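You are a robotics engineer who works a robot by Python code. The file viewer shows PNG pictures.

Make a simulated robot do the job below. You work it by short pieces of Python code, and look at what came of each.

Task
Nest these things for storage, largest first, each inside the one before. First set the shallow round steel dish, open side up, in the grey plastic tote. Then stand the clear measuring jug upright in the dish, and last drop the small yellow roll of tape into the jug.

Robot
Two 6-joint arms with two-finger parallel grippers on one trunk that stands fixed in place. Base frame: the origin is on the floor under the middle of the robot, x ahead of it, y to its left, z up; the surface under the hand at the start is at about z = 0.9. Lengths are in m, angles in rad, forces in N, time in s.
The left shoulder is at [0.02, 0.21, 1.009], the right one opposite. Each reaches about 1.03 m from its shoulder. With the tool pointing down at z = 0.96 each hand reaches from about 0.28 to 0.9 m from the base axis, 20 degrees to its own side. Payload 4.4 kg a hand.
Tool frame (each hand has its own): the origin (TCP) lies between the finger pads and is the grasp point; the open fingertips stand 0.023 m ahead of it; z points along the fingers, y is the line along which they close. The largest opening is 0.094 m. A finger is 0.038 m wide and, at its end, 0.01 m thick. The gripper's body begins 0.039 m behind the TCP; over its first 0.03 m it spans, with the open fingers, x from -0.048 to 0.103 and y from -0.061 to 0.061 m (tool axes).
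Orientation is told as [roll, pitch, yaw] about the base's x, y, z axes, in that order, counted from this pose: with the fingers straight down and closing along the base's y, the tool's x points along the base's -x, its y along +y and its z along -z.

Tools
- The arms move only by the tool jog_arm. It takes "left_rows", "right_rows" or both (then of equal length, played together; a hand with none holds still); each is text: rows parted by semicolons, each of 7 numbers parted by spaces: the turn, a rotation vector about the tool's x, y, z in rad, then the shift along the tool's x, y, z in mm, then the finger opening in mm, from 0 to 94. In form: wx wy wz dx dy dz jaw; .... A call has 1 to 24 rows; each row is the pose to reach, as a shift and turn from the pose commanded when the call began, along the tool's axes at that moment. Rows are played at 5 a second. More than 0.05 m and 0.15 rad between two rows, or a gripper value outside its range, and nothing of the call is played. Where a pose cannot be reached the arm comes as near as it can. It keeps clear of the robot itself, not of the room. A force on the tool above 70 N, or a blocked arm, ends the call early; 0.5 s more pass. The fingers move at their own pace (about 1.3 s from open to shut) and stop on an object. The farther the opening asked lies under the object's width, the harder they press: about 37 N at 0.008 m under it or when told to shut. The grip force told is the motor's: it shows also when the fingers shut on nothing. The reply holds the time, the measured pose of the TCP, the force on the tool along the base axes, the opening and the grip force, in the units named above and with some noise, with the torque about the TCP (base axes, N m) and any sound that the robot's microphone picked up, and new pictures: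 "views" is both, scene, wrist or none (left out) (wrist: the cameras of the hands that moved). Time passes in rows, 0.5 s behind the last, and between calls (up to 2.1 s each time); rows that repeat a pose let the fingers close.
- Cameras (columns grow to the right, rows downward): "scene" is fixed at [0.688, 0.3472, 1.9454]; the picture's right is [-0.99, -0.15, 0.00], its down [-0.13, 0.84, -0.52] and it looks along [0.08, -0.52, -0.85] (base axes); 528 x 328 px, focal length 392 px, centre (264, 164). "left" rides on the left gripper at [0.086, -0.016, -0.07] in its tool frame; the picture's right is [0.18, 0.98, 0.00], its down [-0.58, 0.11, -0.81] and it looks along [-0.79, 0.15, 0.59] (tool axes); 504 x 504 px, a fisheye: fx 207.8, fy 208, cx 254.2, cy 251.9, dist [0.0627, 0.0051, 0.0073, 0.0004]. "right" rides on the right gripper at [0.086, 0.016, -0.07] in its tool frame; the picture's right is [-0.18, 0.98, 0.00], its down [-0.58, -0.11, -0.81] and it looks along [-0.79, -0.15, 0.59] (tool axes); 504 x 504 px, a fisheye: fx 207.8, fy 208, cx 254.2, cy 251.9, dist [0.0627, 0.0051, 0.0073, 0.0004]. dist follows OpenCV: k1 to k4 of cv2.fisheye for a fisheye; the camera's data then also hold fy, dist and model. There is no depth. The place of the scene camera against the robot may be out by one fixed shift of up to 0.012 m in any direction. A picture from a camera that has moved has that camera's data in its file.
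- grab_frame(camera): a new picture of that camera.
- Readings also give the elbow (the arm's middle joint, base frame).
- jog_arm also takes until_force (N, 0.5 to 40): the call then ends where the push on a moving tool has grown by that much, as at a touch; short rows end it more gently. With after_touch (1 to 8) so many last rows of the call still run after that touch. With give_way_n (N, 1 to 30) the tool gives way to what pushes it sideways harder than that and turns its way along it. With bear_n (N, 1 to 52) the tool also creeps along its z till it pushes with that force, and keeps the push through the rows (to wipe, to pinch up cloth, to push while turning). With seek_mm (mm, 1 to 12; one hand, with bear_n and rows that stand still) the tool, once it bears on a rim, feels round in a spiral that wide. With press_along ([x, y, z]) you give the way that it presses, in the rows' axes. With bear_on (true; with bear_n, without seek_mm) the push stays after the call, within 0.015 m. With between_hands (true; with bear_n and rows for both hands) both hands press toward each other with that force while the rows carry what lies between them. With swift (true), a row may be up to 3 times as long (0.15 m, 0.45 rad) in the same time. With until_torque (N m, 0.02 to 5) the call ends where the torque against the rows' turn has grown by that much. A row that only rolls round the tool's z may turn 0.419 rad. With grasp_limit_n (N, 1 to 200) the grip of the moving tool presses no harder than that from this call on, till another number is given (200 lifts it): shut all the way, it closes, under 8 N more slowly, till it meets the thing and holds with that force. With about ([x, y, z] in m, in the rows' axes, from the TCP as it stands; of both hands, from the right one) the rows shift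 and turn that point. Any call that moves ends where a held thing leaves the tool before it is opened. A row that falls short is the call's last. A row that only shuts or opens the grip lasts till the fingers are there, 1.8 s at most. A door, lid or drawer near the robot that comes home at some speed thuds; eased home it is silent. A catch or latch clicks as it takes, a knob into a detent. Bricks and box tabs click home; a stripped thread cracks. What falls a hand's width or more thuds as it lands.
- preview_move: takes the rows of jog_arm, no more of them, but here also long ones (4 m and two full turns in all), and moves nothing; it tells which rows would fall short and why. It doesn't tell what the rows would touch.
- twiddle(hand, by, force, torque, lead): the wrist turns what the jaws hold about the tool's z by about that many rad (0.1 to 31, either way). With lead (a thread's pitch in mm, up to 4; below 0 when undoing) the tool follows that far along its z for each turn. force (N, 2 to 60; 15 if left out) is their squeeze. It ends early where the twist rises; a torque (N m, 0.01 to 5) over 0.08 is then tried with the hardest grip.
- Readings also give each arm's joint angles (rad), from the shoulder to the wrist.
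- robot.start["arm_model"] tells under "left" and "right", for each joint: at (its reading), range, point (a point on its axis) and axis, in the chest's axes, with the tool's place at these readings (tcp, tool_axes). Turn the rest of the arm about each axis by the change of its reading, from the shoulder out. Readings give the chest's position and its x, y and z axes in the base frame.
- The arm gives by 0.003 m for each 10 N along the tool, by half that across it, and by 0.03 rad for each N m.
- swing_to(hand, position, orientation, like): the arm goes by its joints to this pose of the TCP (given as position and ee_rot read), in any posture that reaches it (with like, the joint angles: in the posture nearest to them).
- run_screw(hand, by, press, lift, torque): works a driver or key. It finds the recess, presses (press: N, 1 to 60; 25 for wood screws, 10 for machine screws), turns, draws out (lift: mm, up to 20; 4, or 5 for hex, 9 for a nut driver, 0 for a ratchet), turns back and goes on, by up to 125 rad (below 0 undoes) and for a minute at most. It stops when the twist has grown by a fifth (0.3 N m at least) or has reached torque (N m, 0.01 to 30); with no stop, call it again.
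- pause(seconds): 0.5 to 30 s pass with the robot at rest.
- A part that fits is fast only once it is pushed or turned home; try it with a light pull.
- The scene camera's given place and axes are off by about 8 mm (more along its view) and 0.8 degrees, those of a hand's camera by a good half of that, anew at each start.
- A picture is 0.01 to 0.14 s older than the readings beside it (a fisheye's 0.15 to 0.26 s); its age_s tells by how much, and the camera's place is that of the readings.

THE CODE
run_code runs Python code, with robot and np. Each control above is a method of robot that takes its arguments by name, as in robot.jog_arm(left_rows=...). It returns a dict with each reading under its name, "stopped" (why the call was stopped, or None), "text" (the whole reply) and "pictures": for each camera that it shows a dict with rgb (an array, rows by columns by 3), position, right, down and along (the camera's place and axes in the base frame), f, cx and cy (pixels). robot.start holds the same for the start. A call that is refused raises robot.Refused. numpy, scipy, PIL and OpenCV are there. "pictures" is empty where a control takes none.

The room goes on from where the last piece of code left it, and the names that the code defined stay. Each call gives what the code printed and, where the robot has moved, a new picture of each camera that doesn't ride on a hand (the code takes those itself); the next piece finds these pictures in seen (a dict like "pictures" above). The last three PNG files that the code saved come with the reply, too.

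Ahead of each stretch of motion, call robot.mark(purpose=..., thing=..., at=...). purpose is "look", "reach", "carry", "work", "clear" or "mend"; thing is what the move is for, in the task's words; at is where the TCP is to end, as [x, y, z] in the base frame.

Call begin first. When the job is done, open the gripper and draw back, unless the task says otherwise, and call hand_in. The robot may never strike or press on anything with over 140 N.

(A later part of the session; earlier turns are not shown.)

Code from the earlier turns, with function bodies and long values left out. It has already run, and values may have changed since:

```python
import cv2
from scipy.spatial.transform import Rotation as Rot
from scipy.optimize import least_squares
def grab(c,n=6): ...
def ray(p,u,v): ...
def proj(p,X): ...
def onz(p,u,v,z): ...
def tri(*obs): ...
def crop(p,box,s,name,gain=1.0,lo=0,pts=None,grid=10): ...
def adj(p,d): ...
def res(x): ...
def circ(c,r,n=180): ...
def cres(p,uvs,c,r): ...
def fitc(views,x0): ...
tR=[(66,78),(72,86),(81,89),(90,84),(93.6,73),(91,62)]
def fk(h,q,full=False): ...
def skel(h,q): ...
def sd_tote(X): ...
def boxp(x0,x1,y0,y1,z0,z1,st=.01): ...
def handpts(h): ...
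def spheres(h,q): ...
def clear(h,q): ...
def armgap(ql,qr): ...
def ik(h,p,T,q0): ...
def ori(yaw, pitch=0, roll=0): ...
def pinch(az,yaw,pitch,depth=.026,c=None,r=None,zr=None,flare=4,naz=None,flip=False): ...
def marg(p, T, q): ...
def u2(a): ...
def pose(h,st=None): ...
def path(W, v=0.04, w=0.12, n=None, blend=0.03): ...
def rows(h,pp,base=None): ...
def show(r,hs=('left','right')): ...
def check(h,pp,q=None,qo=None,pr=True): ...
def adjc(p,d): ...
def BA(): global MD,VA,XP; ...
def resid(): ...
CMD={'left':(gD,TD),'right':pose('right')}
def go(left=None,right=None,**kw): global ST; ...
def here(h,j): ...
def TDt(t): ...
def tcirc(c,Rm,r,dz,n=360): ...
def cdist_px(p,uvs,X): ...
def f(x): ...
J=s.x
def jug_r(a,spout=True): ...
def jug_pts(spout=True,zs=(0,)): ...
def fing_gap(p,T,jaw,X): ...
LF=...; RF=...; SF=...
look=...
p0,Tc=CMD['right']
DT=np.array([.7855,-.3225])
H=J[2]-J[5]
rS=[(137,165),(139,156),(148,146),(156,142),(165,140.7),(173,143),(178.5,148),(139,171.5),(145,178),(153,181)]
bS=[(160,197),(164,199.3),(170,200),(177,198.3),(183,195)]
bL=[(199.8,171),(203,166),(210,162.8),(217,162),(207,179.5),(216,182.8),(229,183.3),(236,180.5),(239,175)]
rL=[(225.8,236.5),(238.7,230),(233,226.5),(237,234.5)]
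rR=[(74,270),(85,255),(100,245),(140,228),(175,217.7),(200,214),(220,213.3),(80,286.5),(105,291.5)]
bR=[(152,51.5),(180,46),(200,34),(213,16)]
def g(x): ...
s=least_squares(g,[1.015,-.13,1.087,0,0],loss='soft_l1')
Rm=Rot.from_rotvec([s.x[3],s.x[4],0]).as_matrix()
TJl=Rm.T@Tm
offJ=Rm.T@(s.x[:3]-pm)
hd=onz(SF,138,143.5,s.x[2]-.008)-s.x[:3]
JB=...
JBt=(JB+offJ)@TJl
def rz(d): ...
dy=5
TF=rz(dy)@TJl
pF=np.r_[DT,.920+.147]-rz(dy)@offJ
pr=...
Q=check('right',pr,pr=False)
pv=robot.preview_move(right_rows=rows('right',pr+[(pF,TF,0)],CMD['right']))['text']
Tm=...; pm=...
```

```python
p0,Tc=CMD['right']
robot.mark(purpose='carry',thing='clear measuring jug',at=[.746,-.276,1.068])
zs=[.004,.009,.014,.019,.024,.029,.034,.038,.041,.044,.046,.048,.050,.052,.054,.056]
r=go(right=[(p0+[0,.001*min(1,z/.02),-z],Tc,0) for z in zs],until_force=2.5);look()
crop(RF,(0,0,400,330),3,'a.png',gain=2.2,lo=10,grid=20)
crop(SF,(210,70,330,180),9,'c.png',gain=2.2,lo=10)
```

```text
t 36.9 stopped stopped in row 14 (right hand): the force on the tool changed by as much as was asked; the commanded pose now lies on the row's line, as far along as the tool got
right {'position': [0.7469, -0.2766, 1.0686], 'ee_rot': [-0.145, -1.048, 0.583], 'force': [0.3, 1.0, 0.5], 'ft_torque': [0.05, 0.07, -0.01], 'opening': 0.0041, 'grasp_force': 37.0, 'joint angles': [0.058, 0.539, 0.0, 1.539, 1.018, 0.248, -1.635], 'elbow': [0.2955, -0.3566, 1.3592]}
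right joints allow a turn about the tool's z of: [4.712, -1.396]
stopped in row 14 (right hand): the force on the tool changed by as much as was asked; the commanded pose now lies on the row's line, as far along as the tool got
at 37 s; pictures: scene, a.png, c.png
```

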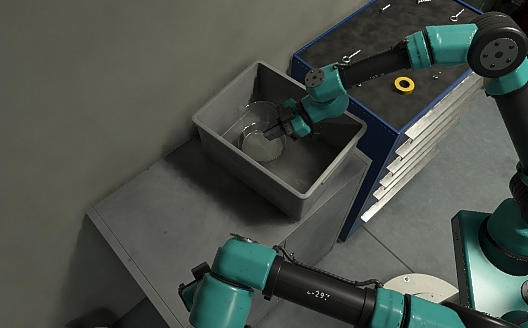

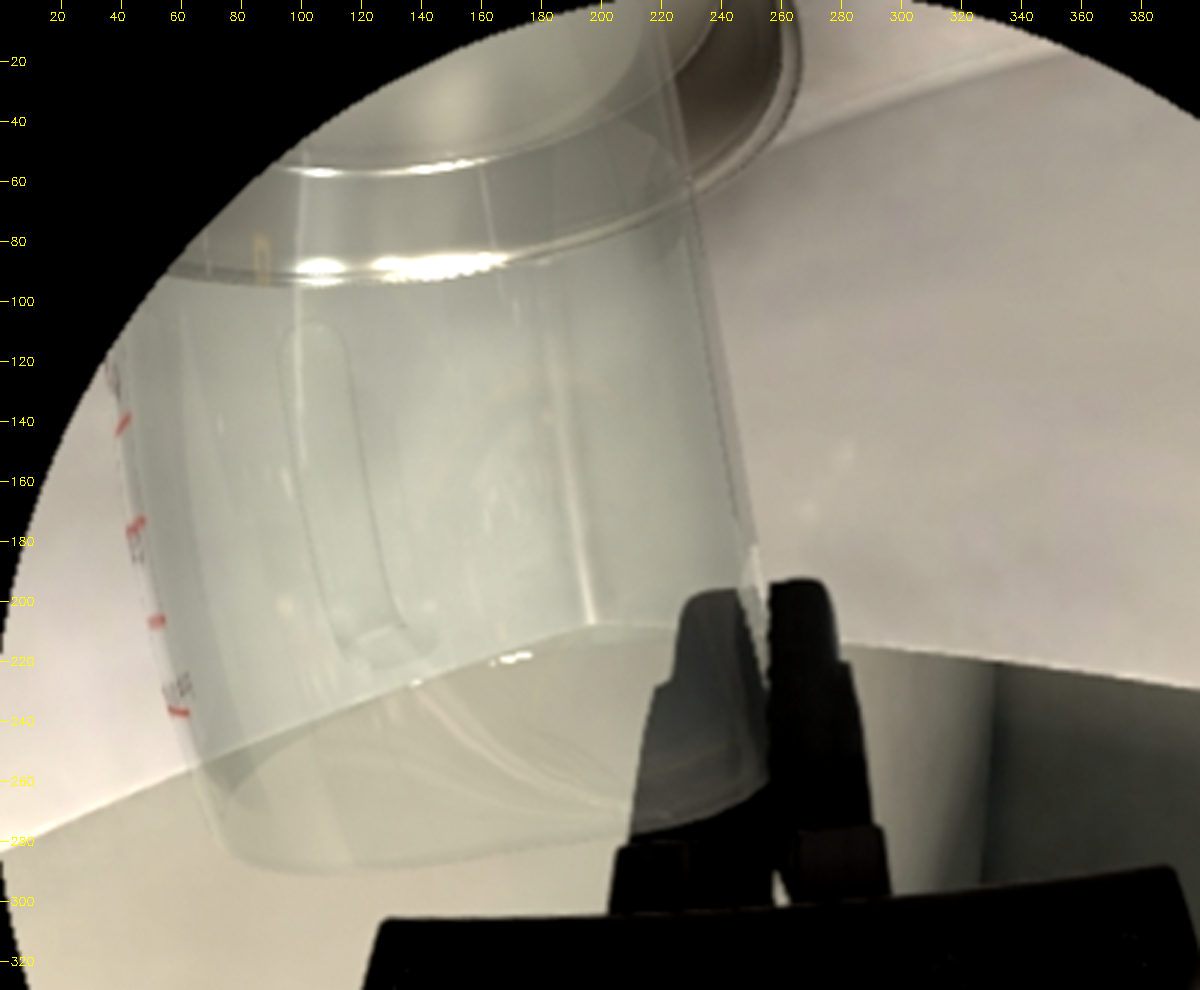

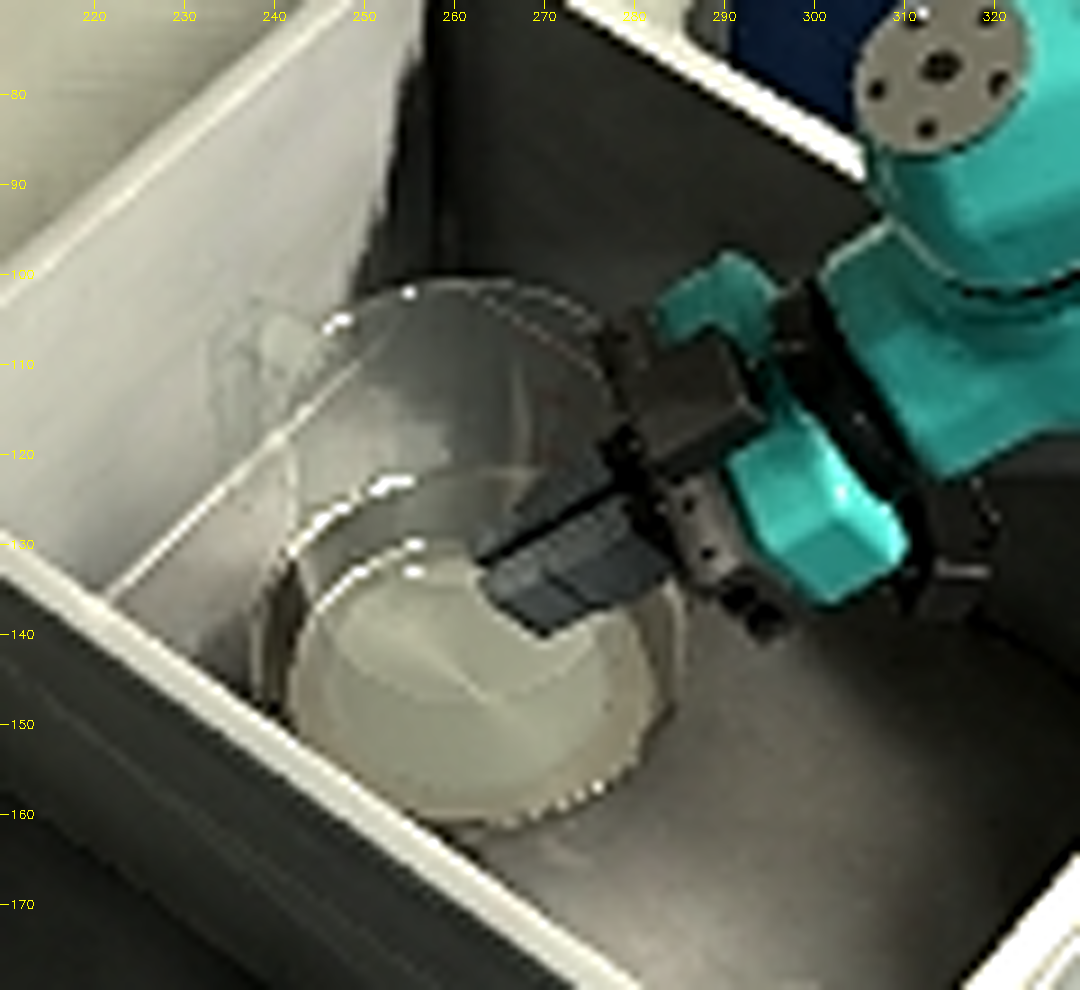

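```python
def tape_pts(p,box,thr=.6):
    x0,y0,x1,y1=box;a=p['rgb'][y0:y1,x0:x1].astype(np.float32);k=4
    a=cv2.resize(a,None,fx=k,fy=k,interpolation=cv2.INTER_CUBIC);y=(a[...,0]+a[...,1])/2*((a[...,0]-a[...,2])>40)
    m=(y>thr*np.percentile(y[y>0],80)).astype(np.uint8)
    c=max(cv2.findContours(m,cv2.RETR_EXTERNAL,cv2.CHAIN_APPROX_NONE)[0],key=len)[:,0]
    return [((u+.5)/k-.5+x0,(v+.5)/k-.5+y0) for u,v in c[::max(1,len(c)//24)]]
tE=tape_pts(VA['RE'],(100,50,165,115));tS2=tape_pts(VA['S'],(385,68,422,100),.7)
xt,e=fitc([(VA['S'],tS2),(VA['R'],tR),(VA['RE'],tE)],[.35,-.58,.985,.033]);print(xt,e)
print('bottom edge',[ (z,np.round(cres(VA['S'],[(404.5,94.7),(399,93),(410,93)],np.r_[xt[:2],z],xt[3]),1)) for z in(.96,.965,.97)])
print('nut',tri((VA['R'],132.6,127),(VA['RE'],183.7,143.3)),'eye',tri((VA['R'],115.3,167),(VA['RE'],157.5,181.5)))
p0,Tc=CMD['right'];TT=ori(20)
pr1=[(p0+[0,0,.0005],Tc,12),(p0+[0,0,.003],Tc,18)]+path([(p0+[0,0,.003],Tc,18),(p0+[0,0,.04],Tc,20),(p0+[-.01,0,.12],ori(21,50),40)],v=.03)
pr2=path([pr1[-1],(np.array([.58,-.42,1.21]),ori(20,20),90),(np.r_[xt[:2]+[.03,.02],1.15],TT,90),(np.r_[xt[:2],1.075],TT,90)])
Q=check('right',pr1+pr2)
```

```text
[ 0.3549 -0.5871  0.9813  0.0315] 1.43
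bottom edge [(0.96, array([-0.6, -1.5,  0.1])), (0.965, array([ 0.4, -0.3,  0.5])), (0.97, array([1.4, 0.8, 1.1]))]
nut (array([ 0.4987, -0.5777,  0.968 ]), [0.0003, 0.0003]) eye (array([ 0.5452, -0.6882,  0.9654]), [0.0007, 0.0007])
[ 0.747 -0.277  1.069] [ 0.06  0.54  1.54  1.03  0.24 -1.65] e0 tote [29. 38.] arms 374
[ 0.747 -0.277  1.072] [ 0.06  0.54  1.54  1.01  0.24 -1.63] e0 tote [31. 38.] arms 373
[ 0.747 -0.277  1.079] [ 0.05  0.53  1.54  0.96  0.24 -1.57] e0 tote [37. 38.] arms 372
[ 0.747 -0.277  1.101] [ 0.02  0.5   1.54  0.8   0.24 -1.39] e0 tote [59. 39.] arms 366
[ 0.744 -0.277  1.13 ] [-0.03  0.47  1.56  0.44  0.23 -0.98] e0 tote [95. 42.] arms 361
[ 0.741 -0.277  1.159] [-0.08  0.44  1.58  0.09  0.28 -0.57] e0 tote [129.  62.] arms 357
[ 0.738 -0.277  1.181] [-0.1   0.42  1.56 -0.07  0.35 -0.38] e0 tote [153.  82.] arms 356
[ 0.737 -0.277  1.189] [-0.11  0.41  1.55 -0.1   0.38 -0.33] e0 tote [162.  88.] arms 356
[ 0.73  -0.283  1.19 ] [-0.1   0.4   1.56 -0.11  0.41 -0.33] e0 tote [161.  83.] arms 364
[ 0.708 -0.303  1.193] [-0.08  0.36  1.57 -0.13  0.5  -0.32] e0 tote [161.  76.] arms 386
[ 0.679 -0.329  1.196] [-0.06  0.32  1.59 -0.16  0.61 -0.32] e0 tote [165.  87.] arms 390
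[ 0.651 -0.355  1.2  ] [-0.03  0.28  1.6  -0.18  0.73 -0.32] e0 tote [174. 103.] arms 393
[ 0.622 -0.382  1.204] [-0.    0.24  1.6  -0.2   0.85 -0.34] e0 tote [184. 127.] arms 395
[ 0.593 -0.408  1.208] [ 0.03  0.21  1.6  -0.22  0.96 -0.35] e0 tote [196. 151.] arms 397
[ 0.563 -0.432  1.205] [ 0.07  0.18  1.63 -0.24  1.03 -0.38] e0 tote [203. 155.] arms 398
[ 0.533 -0.455  1.196] [ 0.12  0.14  1.67 -0.25  1.06 -0.41] e0 tote [207. 159.] arms 400
[ 0.503 -0.478  1.186] [ 0.17  0.11  1.72 -0.27  1.08 -0.45] e0 tote [215. 161.] arms 401
[ 0.472 -0.501  1.177] [ 0.22  0.08  1.76 -0.28  1.11 -0.49] e0 tote [226. 168.] arms 402
[ 0.442 -0.524  1.168] [ 0.28  0.06  1.79 -0.3   1.13 -0.54] e0 tote [240. 181.] arms 403
[ 0.412 -0.547  1.158] [ 0.34  0.04  1.82 -0.33  1.14 -0.58] e0 tote [256. 200.] arms 403
[ 0.385 -0.567  1.143] [ 0.41  0.02  1.86 -0.35  1.13 -0.63] e0 tote [257. 217.] arms 403
[ 0.369 -0.578  1.11 ] [ 0.47  0.03  1.93 -0.36  1.05 -0.66] e0 tote [243. 220.] arms 403
[ 0.358 -0.585  1.084] [ 0.51  0.05  1.97 -0.37  0.98 -0.68] e0 tote [233. 225.] arms 404
[ 0.355 -0.587  1.075] [ 0.53  0.05  1.99 -0.37  0.95 -0.68] e0 tote [231. 227.] arms 404
at 37 s; pictures: none, as the robot has not moved
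```

```python
pr1=[(p0+[0,0,.0005],Tc,12),(p0+[0,0,.003],Tc,18)]+path([(p0+[0,0,.003],Tc,18),(p0+[0,0,.055],Tc,20),(p0+[-.01,0,.12],ori(22,54),40)],v=.024)
pr2=path([pr1[-1],(np.array([.58,-.42,1.21]),ori(20,22),90),(np.r_[xt[:2]+[.03,.02],1.15],TT,90),(np.r_[xt[:2],1.07],TT,90)])
robot.mark(purpose='clear',thing='clear measuring jug',at=pr1[-1][0].round(3).tolist())
r=go(right=pr1)
if not r['stopped'] and r['right_force'][2]>-1.2 and abs(r['right_ft_torque'][0])<.06:
    robot.mark(purpose='reach',thing='small yellow roll of tape',at=[.355,-.587,.99])
    r=go(right=pr2)
look()
crop(RF,(0,0,504,504),2,'a.png',gain=1.3,grid=20,pts=circ(xt[:3],xt[3],40))
crop(SF,(210,70,330,180),9,'c.png',gain=2.5,lo=15)
```

```text
t 39.4 stopped None
right {'position': [0.7368, -0.2752, 1.1903], 'ee_rot': [0.001, -0.947, 0.389], 'force': [0.1, 1.0, 0.8], 'ft_torque': [0.0, 0.02, 0.0], 'opening': 0.0386, 'grasp_force': 0.0, 'joint angles': [-0.093, 0.407, 0.0, 1.546, 0.065, 0.332, -0.511], 'elbow': [0.2411, -0.3334, 1.4023]}
right joints allow a turn about the tool's z of: [3.491, -2.443]
t 43.0 stopped None
right {'position': [0.3586, -0.5893, 1.0683], 'ee_rot': [-0.002, -0.003, 0.353], 'force': [-0.6, 0.1, -0.2], 'ft_torque': [-0.01, -0.01, -0.01], 'opening': 0.09, 'grasp_force': 0.0, 'joint angles': [0.534, 0.066, 0.0, 1.984, -0.372, 0.939, -0.691], 'elbow': [0.0846, -0.402, 1.4338]}
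right joints allow a turn about the tool's z of: [3.665, -2.269]
at 43 s; pictures: scene, a.png, c.png
```

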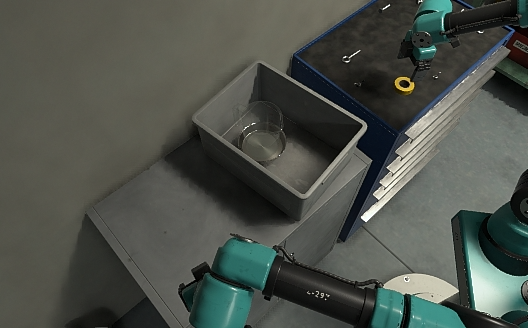

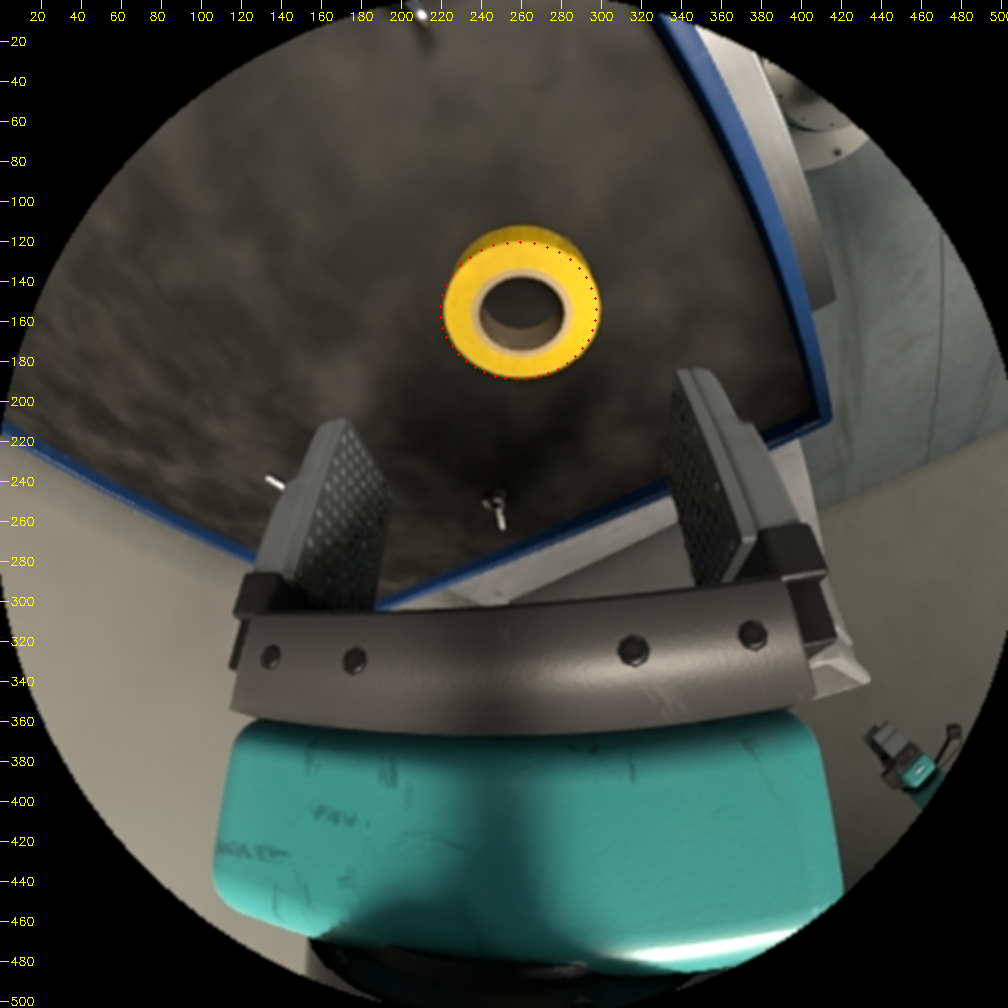

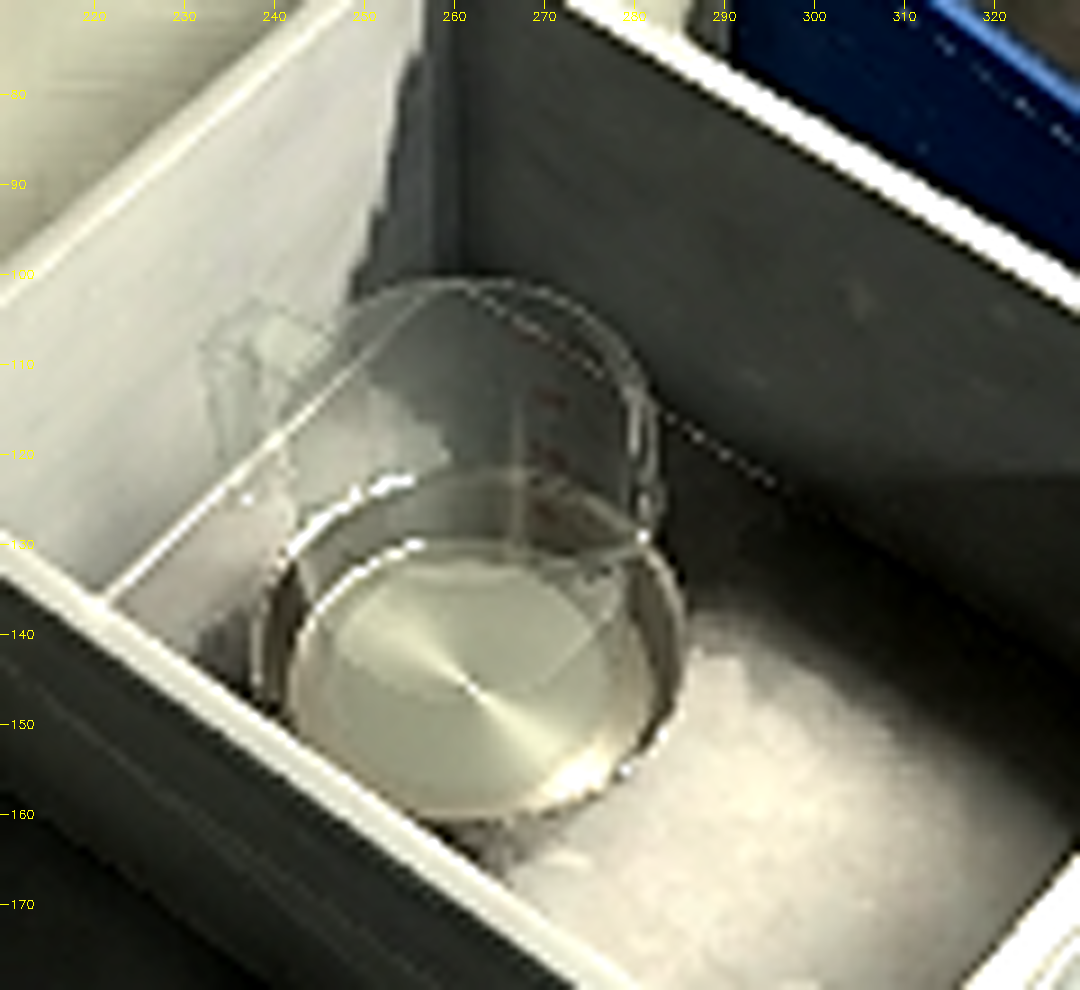

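```python
rimS=[(260,100.8),(268,101.7),(274,104.5),(279.5,110.5),(252,102.3),(246,105.7),(240.2,117),(243,126.5),(257,134),(264,134)]
def f2(x): return cres(SF,rimS,np.r_[x,1.0647],J[3])
s=least_squares(f2,[.785,-.323]);print('jug rim centre',s.x,s.fun.round(1));JC=s.x
print('spout',onz(SF,281,129.3,1.0647)[:2]-JC)
CMD['right']=pose('right');gT=np.array([.3545,-.587,.990])
robot.mark(purpose='reach',thing='small yellow roll of tape',at=gT.tolist())
r=go(right=path([here('right',90),(gT,TT,80)],v=.02)+[(gT,TT,54)],grasp_limit_n=25);look()
crop(RF,(0,0,504,504),2,'a.png',gain=1.3,grid=20,pts=circ(xt[:3],xt[3],40))
```

```text
jug rim centre [ 0.78815446 -0.32285664] [ 0.   0.1  0.  -0.2  0.1  0.  -0.3  0.1  0.1  0. ]
spout [-0.06151582  0.03423321]
t 45.4 stopped None
right {'position': [0.3544, -0.5869, 0.9907], 'ee_rot': [0.0, -0.003, 0.353], 'force': [-0.6, -0.5, -1.3], 'ft_torque': [-0.04, 0.03, 0.05], 'opening': 0.0596, 'grasp_force': 19.9, 'joint angles': [0.592, 0.154, 0.0, 2.096, -0.433, 0.738, -0.646], 'elbow': [0.1125, -0.4246, 1.4161]}
right joints allow a turn about the tool's z of: [3.665, -2.269]
at 45 s; pictures: scene, a.png
```

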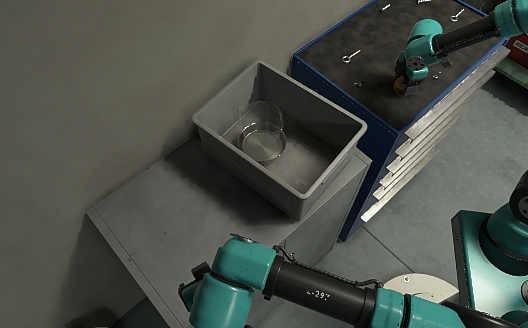

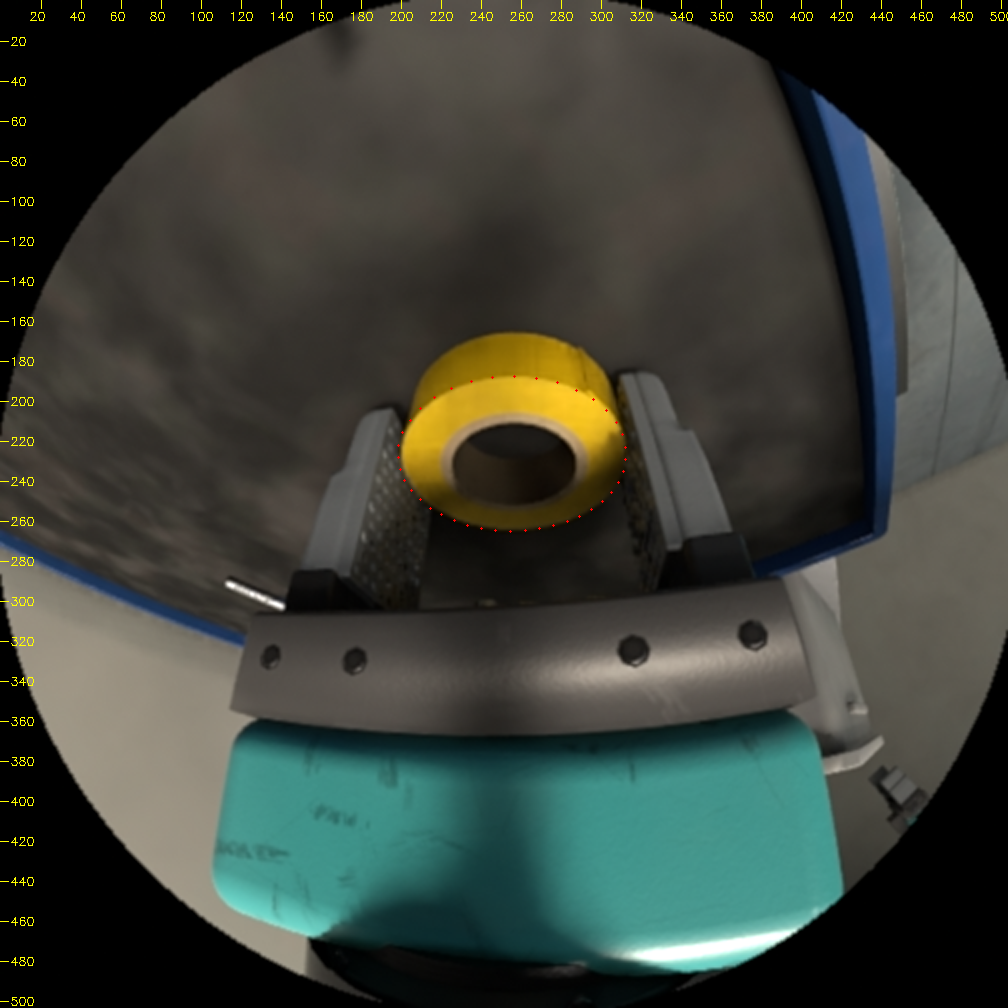

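```python
CMD['right']=pose('right');TE=ori(58);aim=np.array([.786,-.3225])
pr=path([here('right',54),(gT+[.01,.005,.06],TT,54),(np.array([.49,-.505,1.16]),ori(32),54),(np.array([.73,-.355,1.15]),ori(54),54),(np.r_[aim,1.115],TE,54)],blend=.04)
Q=check('right',pr+[(np.r_[aim,1.05],TE,54)])
pv=robot.preview_move(right_rows=rows('right',pr+[(np.r_[aim,1.05],TE,54)],CMD['right']))['text'];print(pv)
if 'every row' in pv and min(min(clear('right',q)) for q in Q)>.022:
    robot.mark(purpose='carry',thing='small yellow roll of tape',at=[.786,-.323,1.05])
    r=go(right=pr);look();print(J)
    PP=np.r_[circ([*JC,1.0647],J[3],60),circ([*JC,.921],J[4],40)]
    crop(RF,(100,40,420,330),4,'a.png',gain=2.2,lo=10,grid=20,pts=PP)
    crop(SF,(210,60,330,170),9,'c.png',gain=2.2,lo=10,pts=PP)
```

```text
[ 0.356 -0.586  1.   ] [ 0.58  0.14  2.09 -0.43  0.76 -0.64] e0 tote [192. 223.] arms 408
[ 0.361 -0.583  1.027] [ 0.55  0.11  2.05 -0.41  0.83 -0.65] e0 tote [199. 218.] arms 407
[ 0.376 -0.575  1.058] [ 0.49  0.09  2.   -0.39  0.92 -0.65] e0 tote [204. 204.] arms 405
[ 0.4   -0.56   1.081] [ 0.43  0.1   1.95 -0.38  0.98 -0.64] e0 tote [201. 184.] arms 405
[ 0.426 -0.544  1.104] [ 0.36  0.11  1.88 -0.38  1.05 -0.64] e0 tote [202. 166.] arms 404
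[ 0.452 -0.529  1.126] [ 0.29  0.13  1.82 -0.37  1.12 -0.64] e0 tote [204. 154.] arms 403
[ 0.477 -0.513  1.148] [ 0.23  0.16  1.74 -0.37  1.18 -0.64] e0 tote [200. 147.] arms 402
[ 0.506 -0.495  1.158] [ 0.18  0.2   1.67 -0.37  1.22 -0.65] e0 tote [190. 138.] arms 401
[ 0.538 -0.475  1.158] [ 0.14  0.26  1.61 -0.37  1.24 -0.66] e0 tote [173. 123.] arms 399
[ 0.57  -0.455  1.157] [ 0.1   0.32  1.55 -0.37  1.26 -0.67] e0 tote [159. 114.] arms 396
[ 0.601 -0.435  1.155] [ 0.06  0.38  1.47 -0.36  1.29 -0.7 ] e0 tote [150. 112.] arms 393
[ 0.633 -0.415  1.154] [ 0.03  0.45  1.38 -0.36  1.32 -0.72] e0 tote [147. 111.] arms 389
[ 0.665 -0.396  1.153] [-0.    0.52  1.28 -0.36  1.35 -0.76] e0 tote [147. 110.] arms 385
[ 0.697 -0.376  1.151] [-0.03  0.6   1.16 -0.36  1.4  -0.8 ] e0 tote [153. 110.] arms 381
[ 0.728 -0.356  1.147] [-0.05  0.69  1.03 -0.35  1.45 -0.84] e0 tote [161. 118.] arms 369
[ 0.757 -0.339  1.133] [-0.06  0.78  0.9  -0.35  1.49 -0.88] e0 tote [164. 106.] arms 351
[ 0.779 -0.327  1.119] [-0.07  0.86  0.79 -0.35  1.52 -0.91] e0 tote [157.  97.] arms 340
[ 0.786 -0.323  1.115] [-0.07  0.89  0.75 -0.35  1.53 -0.92] e0 tote [147.  96.] arms 337
[ 0.786 -0.322  1.05 ] [-0.05  0.89  0.92 -0.36  1.37 -0.89] e0 tote [107.  44.] arms 332
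every row is in reach
t 46.9 stopped stopped in row 6 (right hand): the held thing left the tool; the commanded pose is now the measured one
right {'position': [0.4301, -0.5416, 1.1073], 'ee_rot': [0.0, 0.007, 0.458], 'force': [0.3, -0.1, 0.2], 'ft_torque': [-0.02, 0.02, -0.01], 'opening': 0.0543, 'grasp_force': 0.1, 'joint angles': [0.346, 0.115, 0.0, 1.871, -0.38, 1.068, -0.632], 'elbow': [0.1104, -0.3974, 1.4277]}
right joints allow a turn about the tool's z of: [3.491, -2.269]
stopped in row 6 (right hand): the held thing left the tool; the commanded pose is now the measured one
[ 1.03768771 -0.12469319  1.04697174  0.05896132  0.04923054  0.90315759]
at 47 s; pictures: scene, a.png, c.png
```

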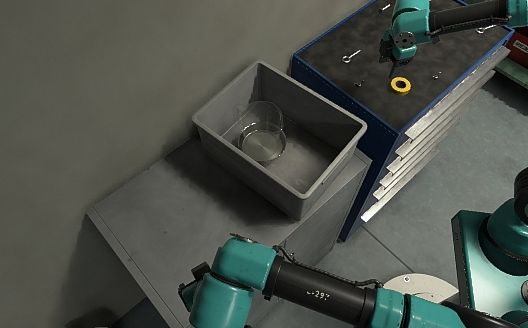

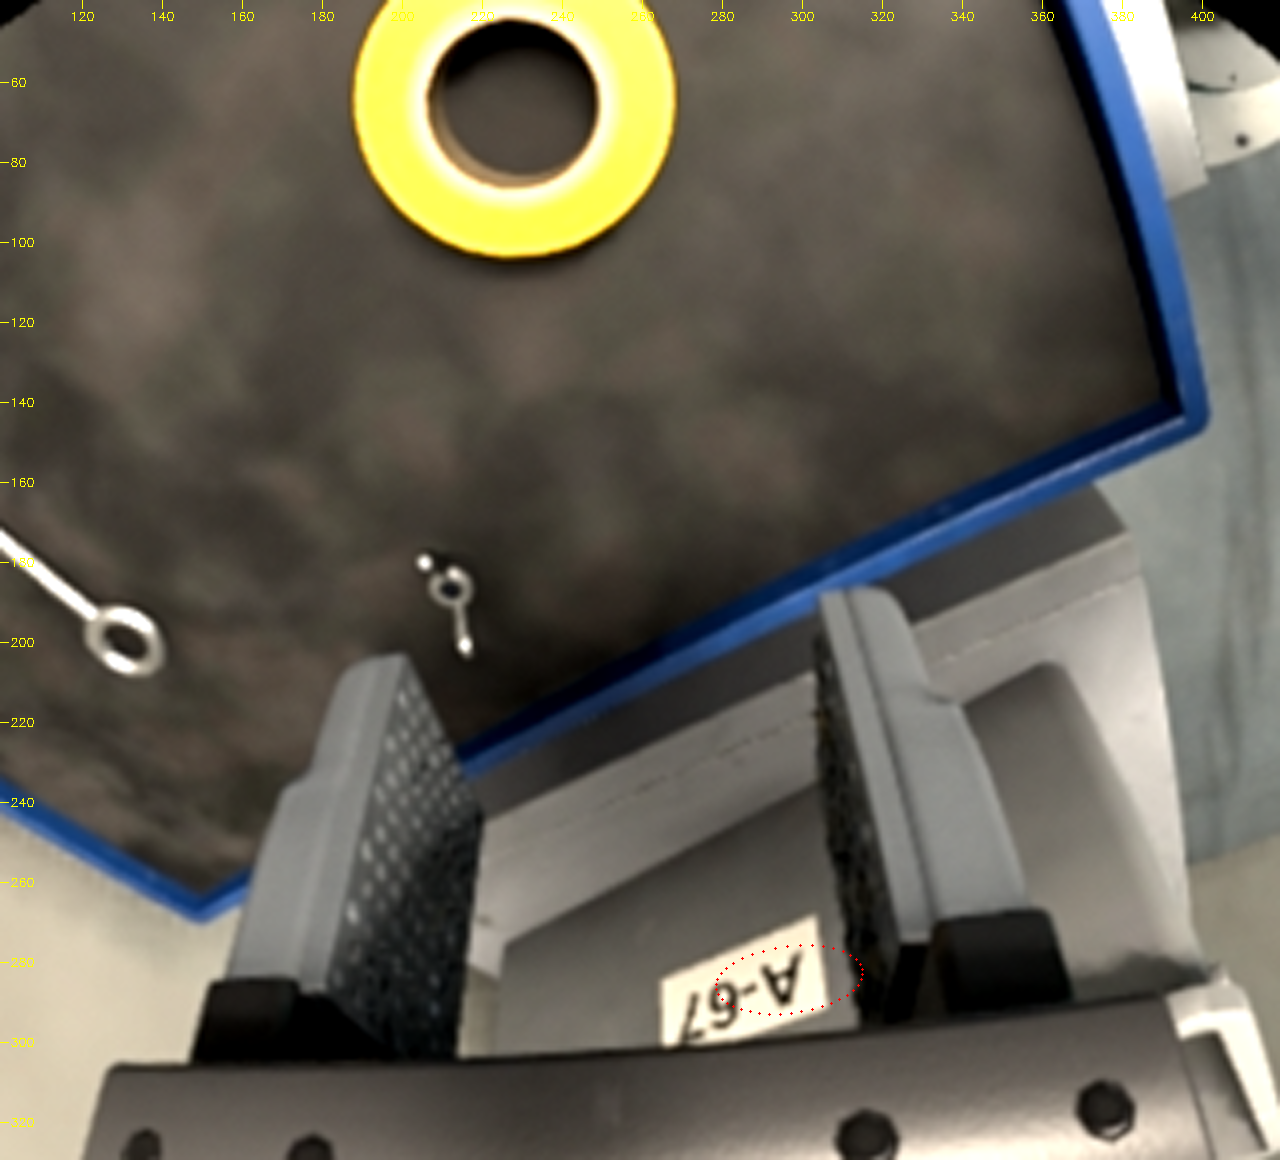

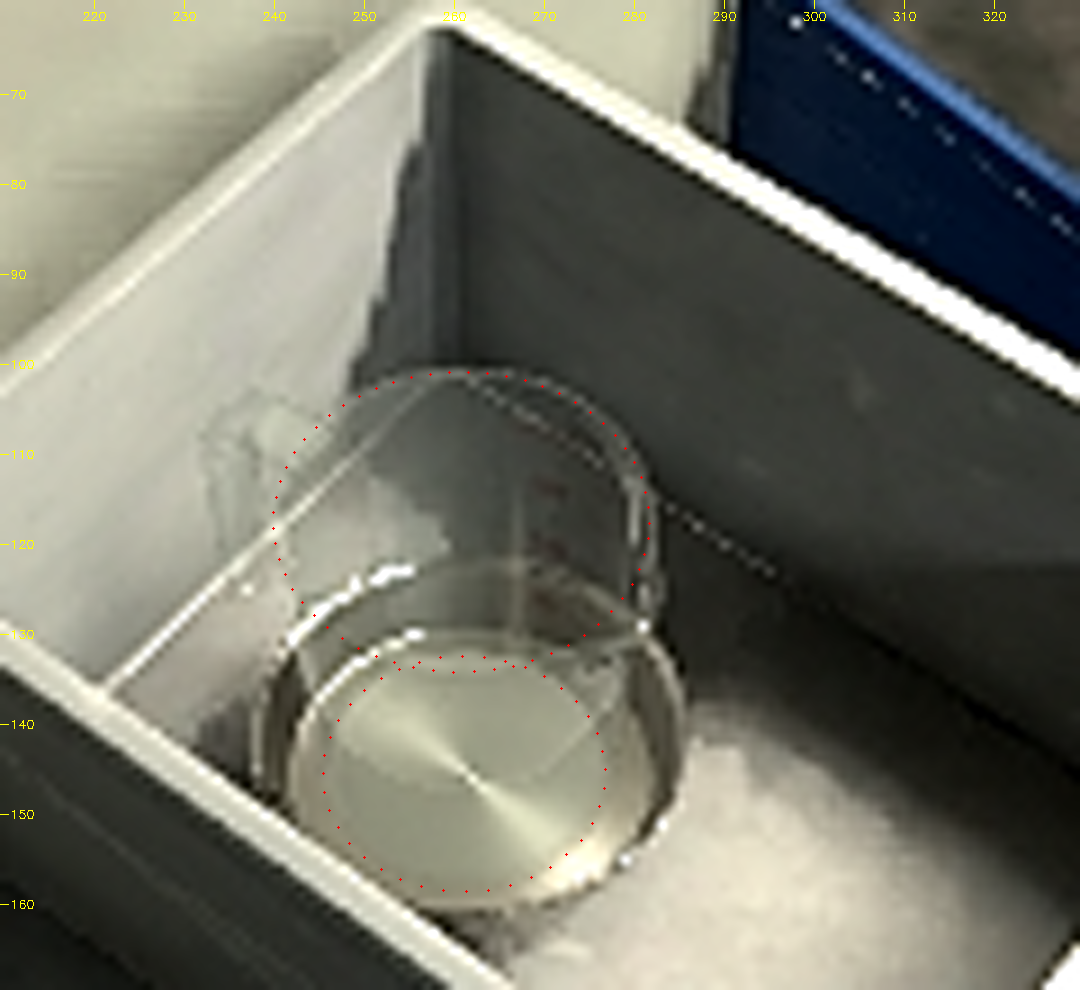

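```python
print(r['text'][-400:])
print('nut',tri((VA['R'],132.6,127),(VA['RE'],183.7,143.3),(RF,212,186.5)),'eye',tri((VA['R'],115.3,167),(VA['RE'],157.5,181.5),(RF,130.5,199.5)))
tF=tape_pts(RF,(170,5,290,120));tS3=tape_pts(SF,(380,68,422,100),.7)
x2,e=fitc([(SF,tS3),(RF,tF)],[.36,-.58,.985,.032]);print(x2,e)
for z in(.978,.982,.986,.99):
    s=least_squares(lambda x:cres(RF,tF,np.r_[x[:2],z],x[2]),[.36,-.58,.03]);print(z,s.x.round(4),np.abs(s.fun).max().round(1))
crop(RF,(0,0,504,504),2,'a.png',gain=1.3,grid=20,pts=circ(x2[:3],x2[3],40))
crop(SF,(330,0,528,140),6,'b.png',gain=1.5,pts=circ(x2[:3],x2[3],40))
```

```text
ce: 0.1
right_joint angles: [0.346, 0.115, 0.0, 1.871, -0.38, 1.068, -0.632]
right_elbow: [0.1104, -0.3974, 1.4277]
right joints allow a turn about the tool's z of: [3.491, -2.269]
chest position: [0.0002, 0.0, 1.0103]
chest axes: [[1.0, -0.0001, 0.0001], [0.0001, 1.0, 0.0], [-0.0001, 0.0, 1.0]]
stopped in row 6 (right hand): the held thing left the tool; the commanded pose is now the measured one
nut (array([ 0.4979, -0.5742,  0.9736]), [0.0009, 0.0011, 0.0003]) eye (array([ 0.5436, -0.6829,  0.971 ]), [0.001, 0.0015, 0.0006])
[ 0.3675 -0.5804  0.9854  0.0307] 0.79
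0.978 [ 0.3683 -0.581   0.0318] 0.8
0.982 [ 0.3679 -0.5807  0.0312] 0.8
0.986 [ 0.3674 -0.5803  0.0305] 0.8
0.99 [ 0.367  -0.58    0.0299] 0.8
at 47 s; pictures: a.png, b.png
```

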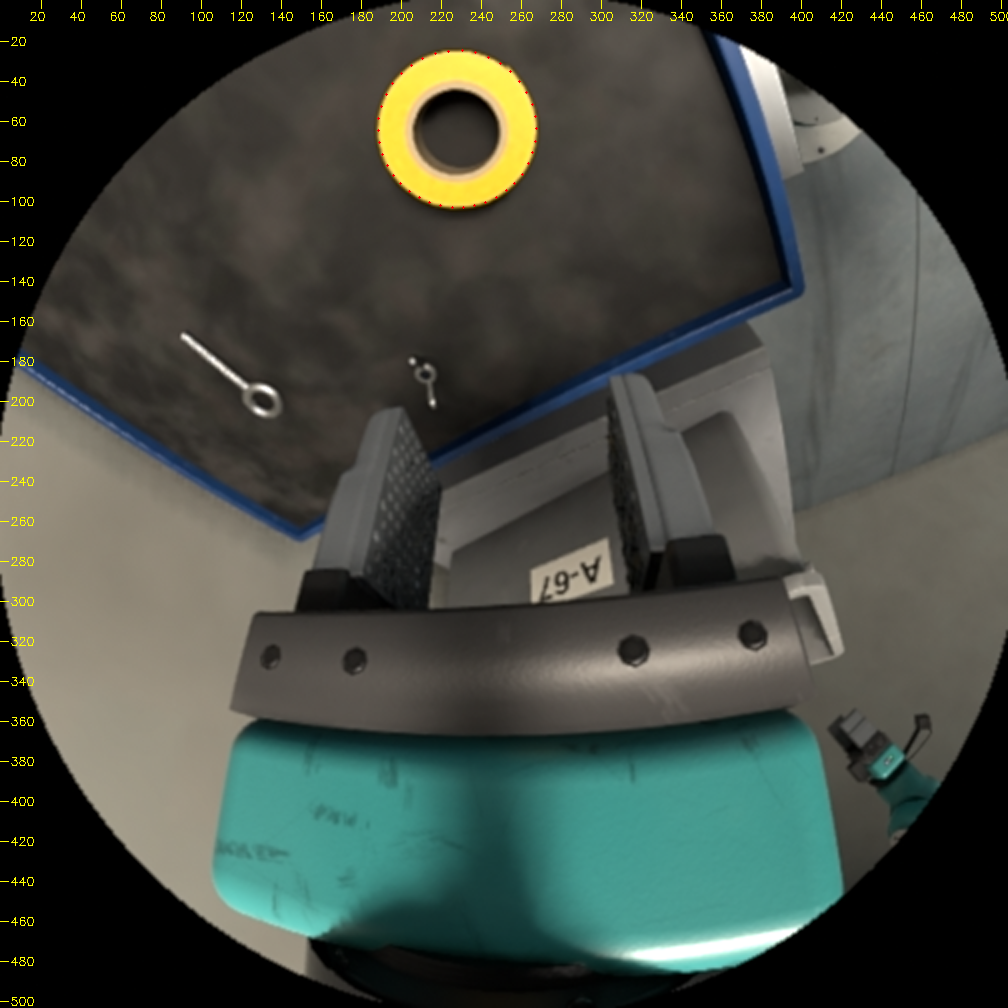

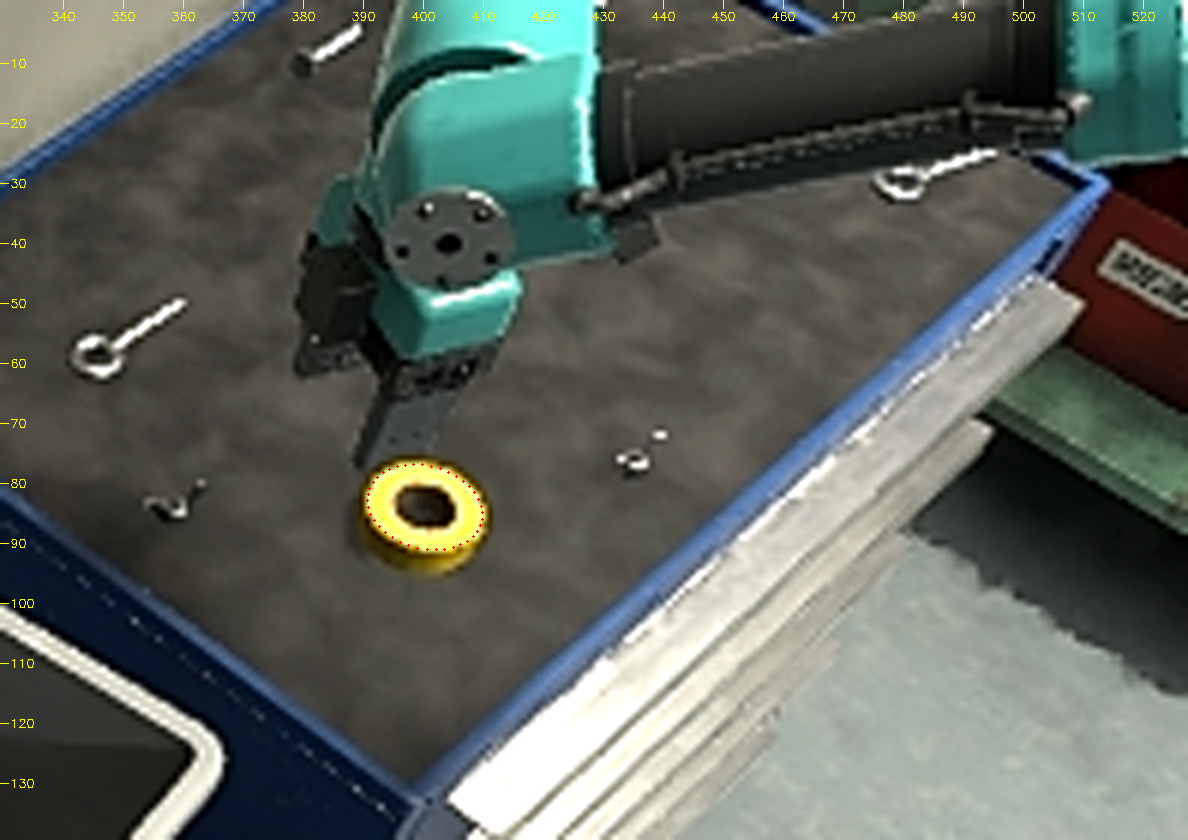

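```python
CMD['right']=pose('right');gT=np.array([.368,-.581,.9893]);TT=ori(26)
robot.mark(purpose='mend',thing='small yellow roll of tape',at=gT.tolist())
r=go(right=path([here('right',54),(gT+[0,0,.05],TT,88),(gT,TT,82)],v=.025)+[(gT,TT,0)],grasp_limit_n=200);look()
crop(RF,(0,0,504,504),2,'a.png',gain=1.3,grid=20,pts=circ(x2[:3],x2[3],40))
```

```text
t 50.1 stopped None
right {'position': [0.3681, -0.5818, 0.9878], 'ee_rot': [0.004, -0.002, 0.457], 'force': [-0.1, -0.1, 0.5], 'ft_torque': [0.01, -0.04, 0.0], 'opening': 0.0597, 'grasp_force': 37.2, 'joint angles': [0.565, 0.173, 0.0, 2.082, -0.438, 0.745, -0.719], 'elbow': [0.1233, -0.4258, 1.4118]}
right joints allow a turn about the tool's z of: [3.665, -2.269]
at 50 s; pictures: scene, a.png
```

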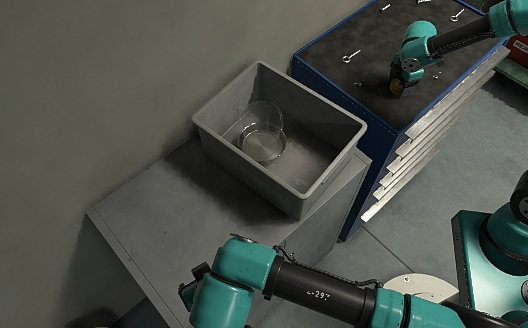

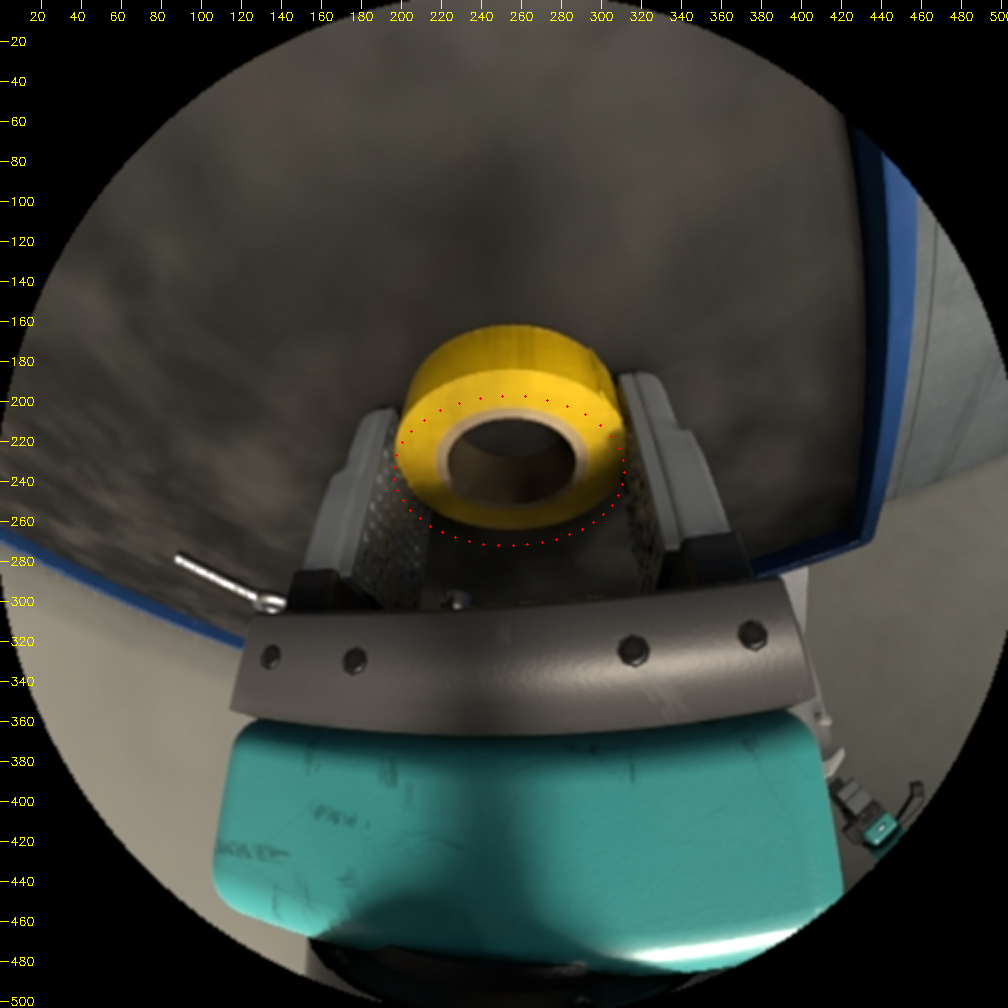

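```python
def tape_in_hand(p):
    a=p['rgb'];m=(a[...,0]-a[...,2]>50);m[:100]=False;v,u=np.nonzero(m);return u.mean().round(1),v.mean().round(1),len(u)
print(tape_in_hand(RF))
s=least_squares(lambda x:cres(RF,[(197,226),(205,204),(225,189.5),(255,184),(285,190),(305,205),(311.5,228),(255,263.7),(225,258),(290,255)],x,.0308),[.368,-.581,.982]);print(s.x,s.fun.round(1))
CMD['right']=pose('right')
robot.mark(purpose='carry',thing='small yellow roll of tape',at=[.786,-.323,1.05])
r=go(right=path([here('right',0),(gT+[.004,.002,.05],TT,0),(gT+[.045,.025,.115],ori(29),0)],v=.028));look()
print(tape_in_hand(RF))
crop(RF,(0,0,504,504),2,'a.png',gain=1.3,grid=20)
```

```text
(np.float64(253.7), np.float64(197.5), 5455)
[ 0.36424603 -0.58113081  0.98045675] [-0.1 -0.3  0.2  0.1  0.2 -0.  -0.2  0.3  0.1 -0. ]
t 52.0 stopped None
right {'position': [0.4124, -0.5548, 1.1062], 'ee_rot': [-0.003, 0.003, 0.502], 'force': [-0.4, -0.4, 0.4], 'ft_torque': [-0.01, 0.02, -0.01], 'opening': 0.0597, 'grasp_force': 37.2, 'joint angles': [0.384, 0.091, 0.0, 1.89, -0.38, 1.054, -0.714], 'elbow': [0.0989, -0.3985, 1.4328]}
right joints allow a turn about the tool's z of: [3.665, -2.269]
(np.float64(253.1), np.float64(198.3), 5730)
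at 52 s; pictures: scene, a.png
```

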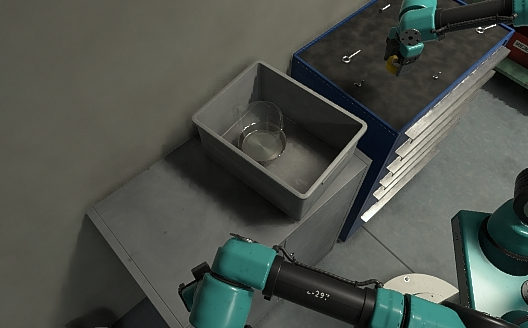

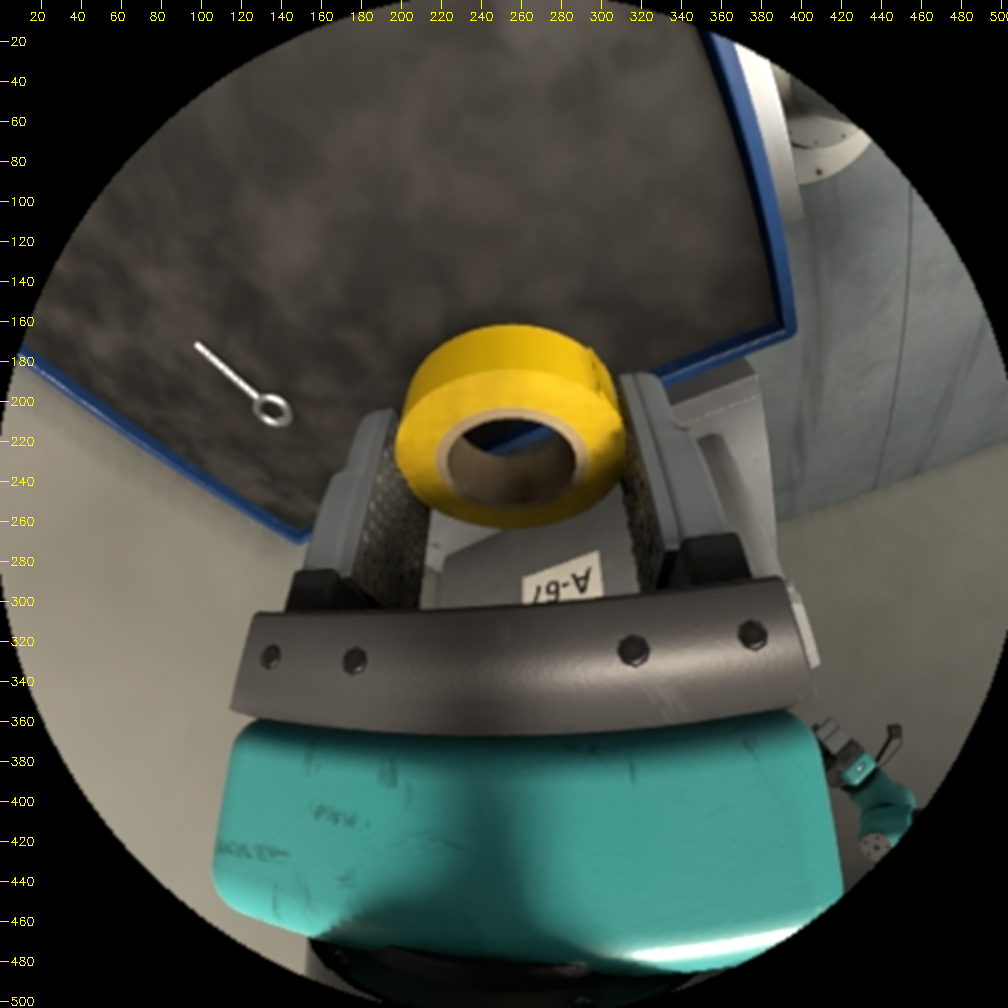

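```python
CMD['right']=pose('right')
pr=path([here('right',0),(np.array([.48,-.512,1.16]),ori(34),0),(np.array([.73,-.355,1.15]),ori(54),0),(np.r_[aim,1.115],TE,0)],v=.034,blend=.04)
Q=check('right',pr,pr=False);print(min(min(clear('right',q)) for q in Q))
robot.mark(purpose='carry',thing='small yellow roll of tape',at=[.786,-.323,1.05])
r=go(right=pr);look();print(tape_in_hand(RF))
crop(RF,(100,40,420,330),4,'a.png',gain=2.2,lo=10,grid=20,pts=PP)
crop(RF,(100,40,420,330),4,'b.png',gain=2.2,lo=10,grid=20)
crop(SF,(210,60,330,170),9,'c.png',gain=2.2,lo=10,pts=PP)
```

```text
0.09554334545665295
t 55.6 stopped None
right {'position': [0.7883, -0.3239, 1.1158], 'ee_rot': [0.0, -0.004, 1.013], 'force': [0.2, 0.0, 0.2], 'ft_torque': [0.0, 0.02, 0.03], 'opening': 0.0597, 'grasp_force': 36.7, 'joint angles': [-0.073, 0.897, 0.0, 0.723, -0.347, 1.548, -0.927], 'elbow': [0.4074, -0.2704, 1.2612]}
right joints allow a turn about the tool's z of: [3.84, -2.094]
(np.float64(251.7), np.float64(195.6), 5115)
at 56 s; pictures: scene, a.png, b.png, c.png
```

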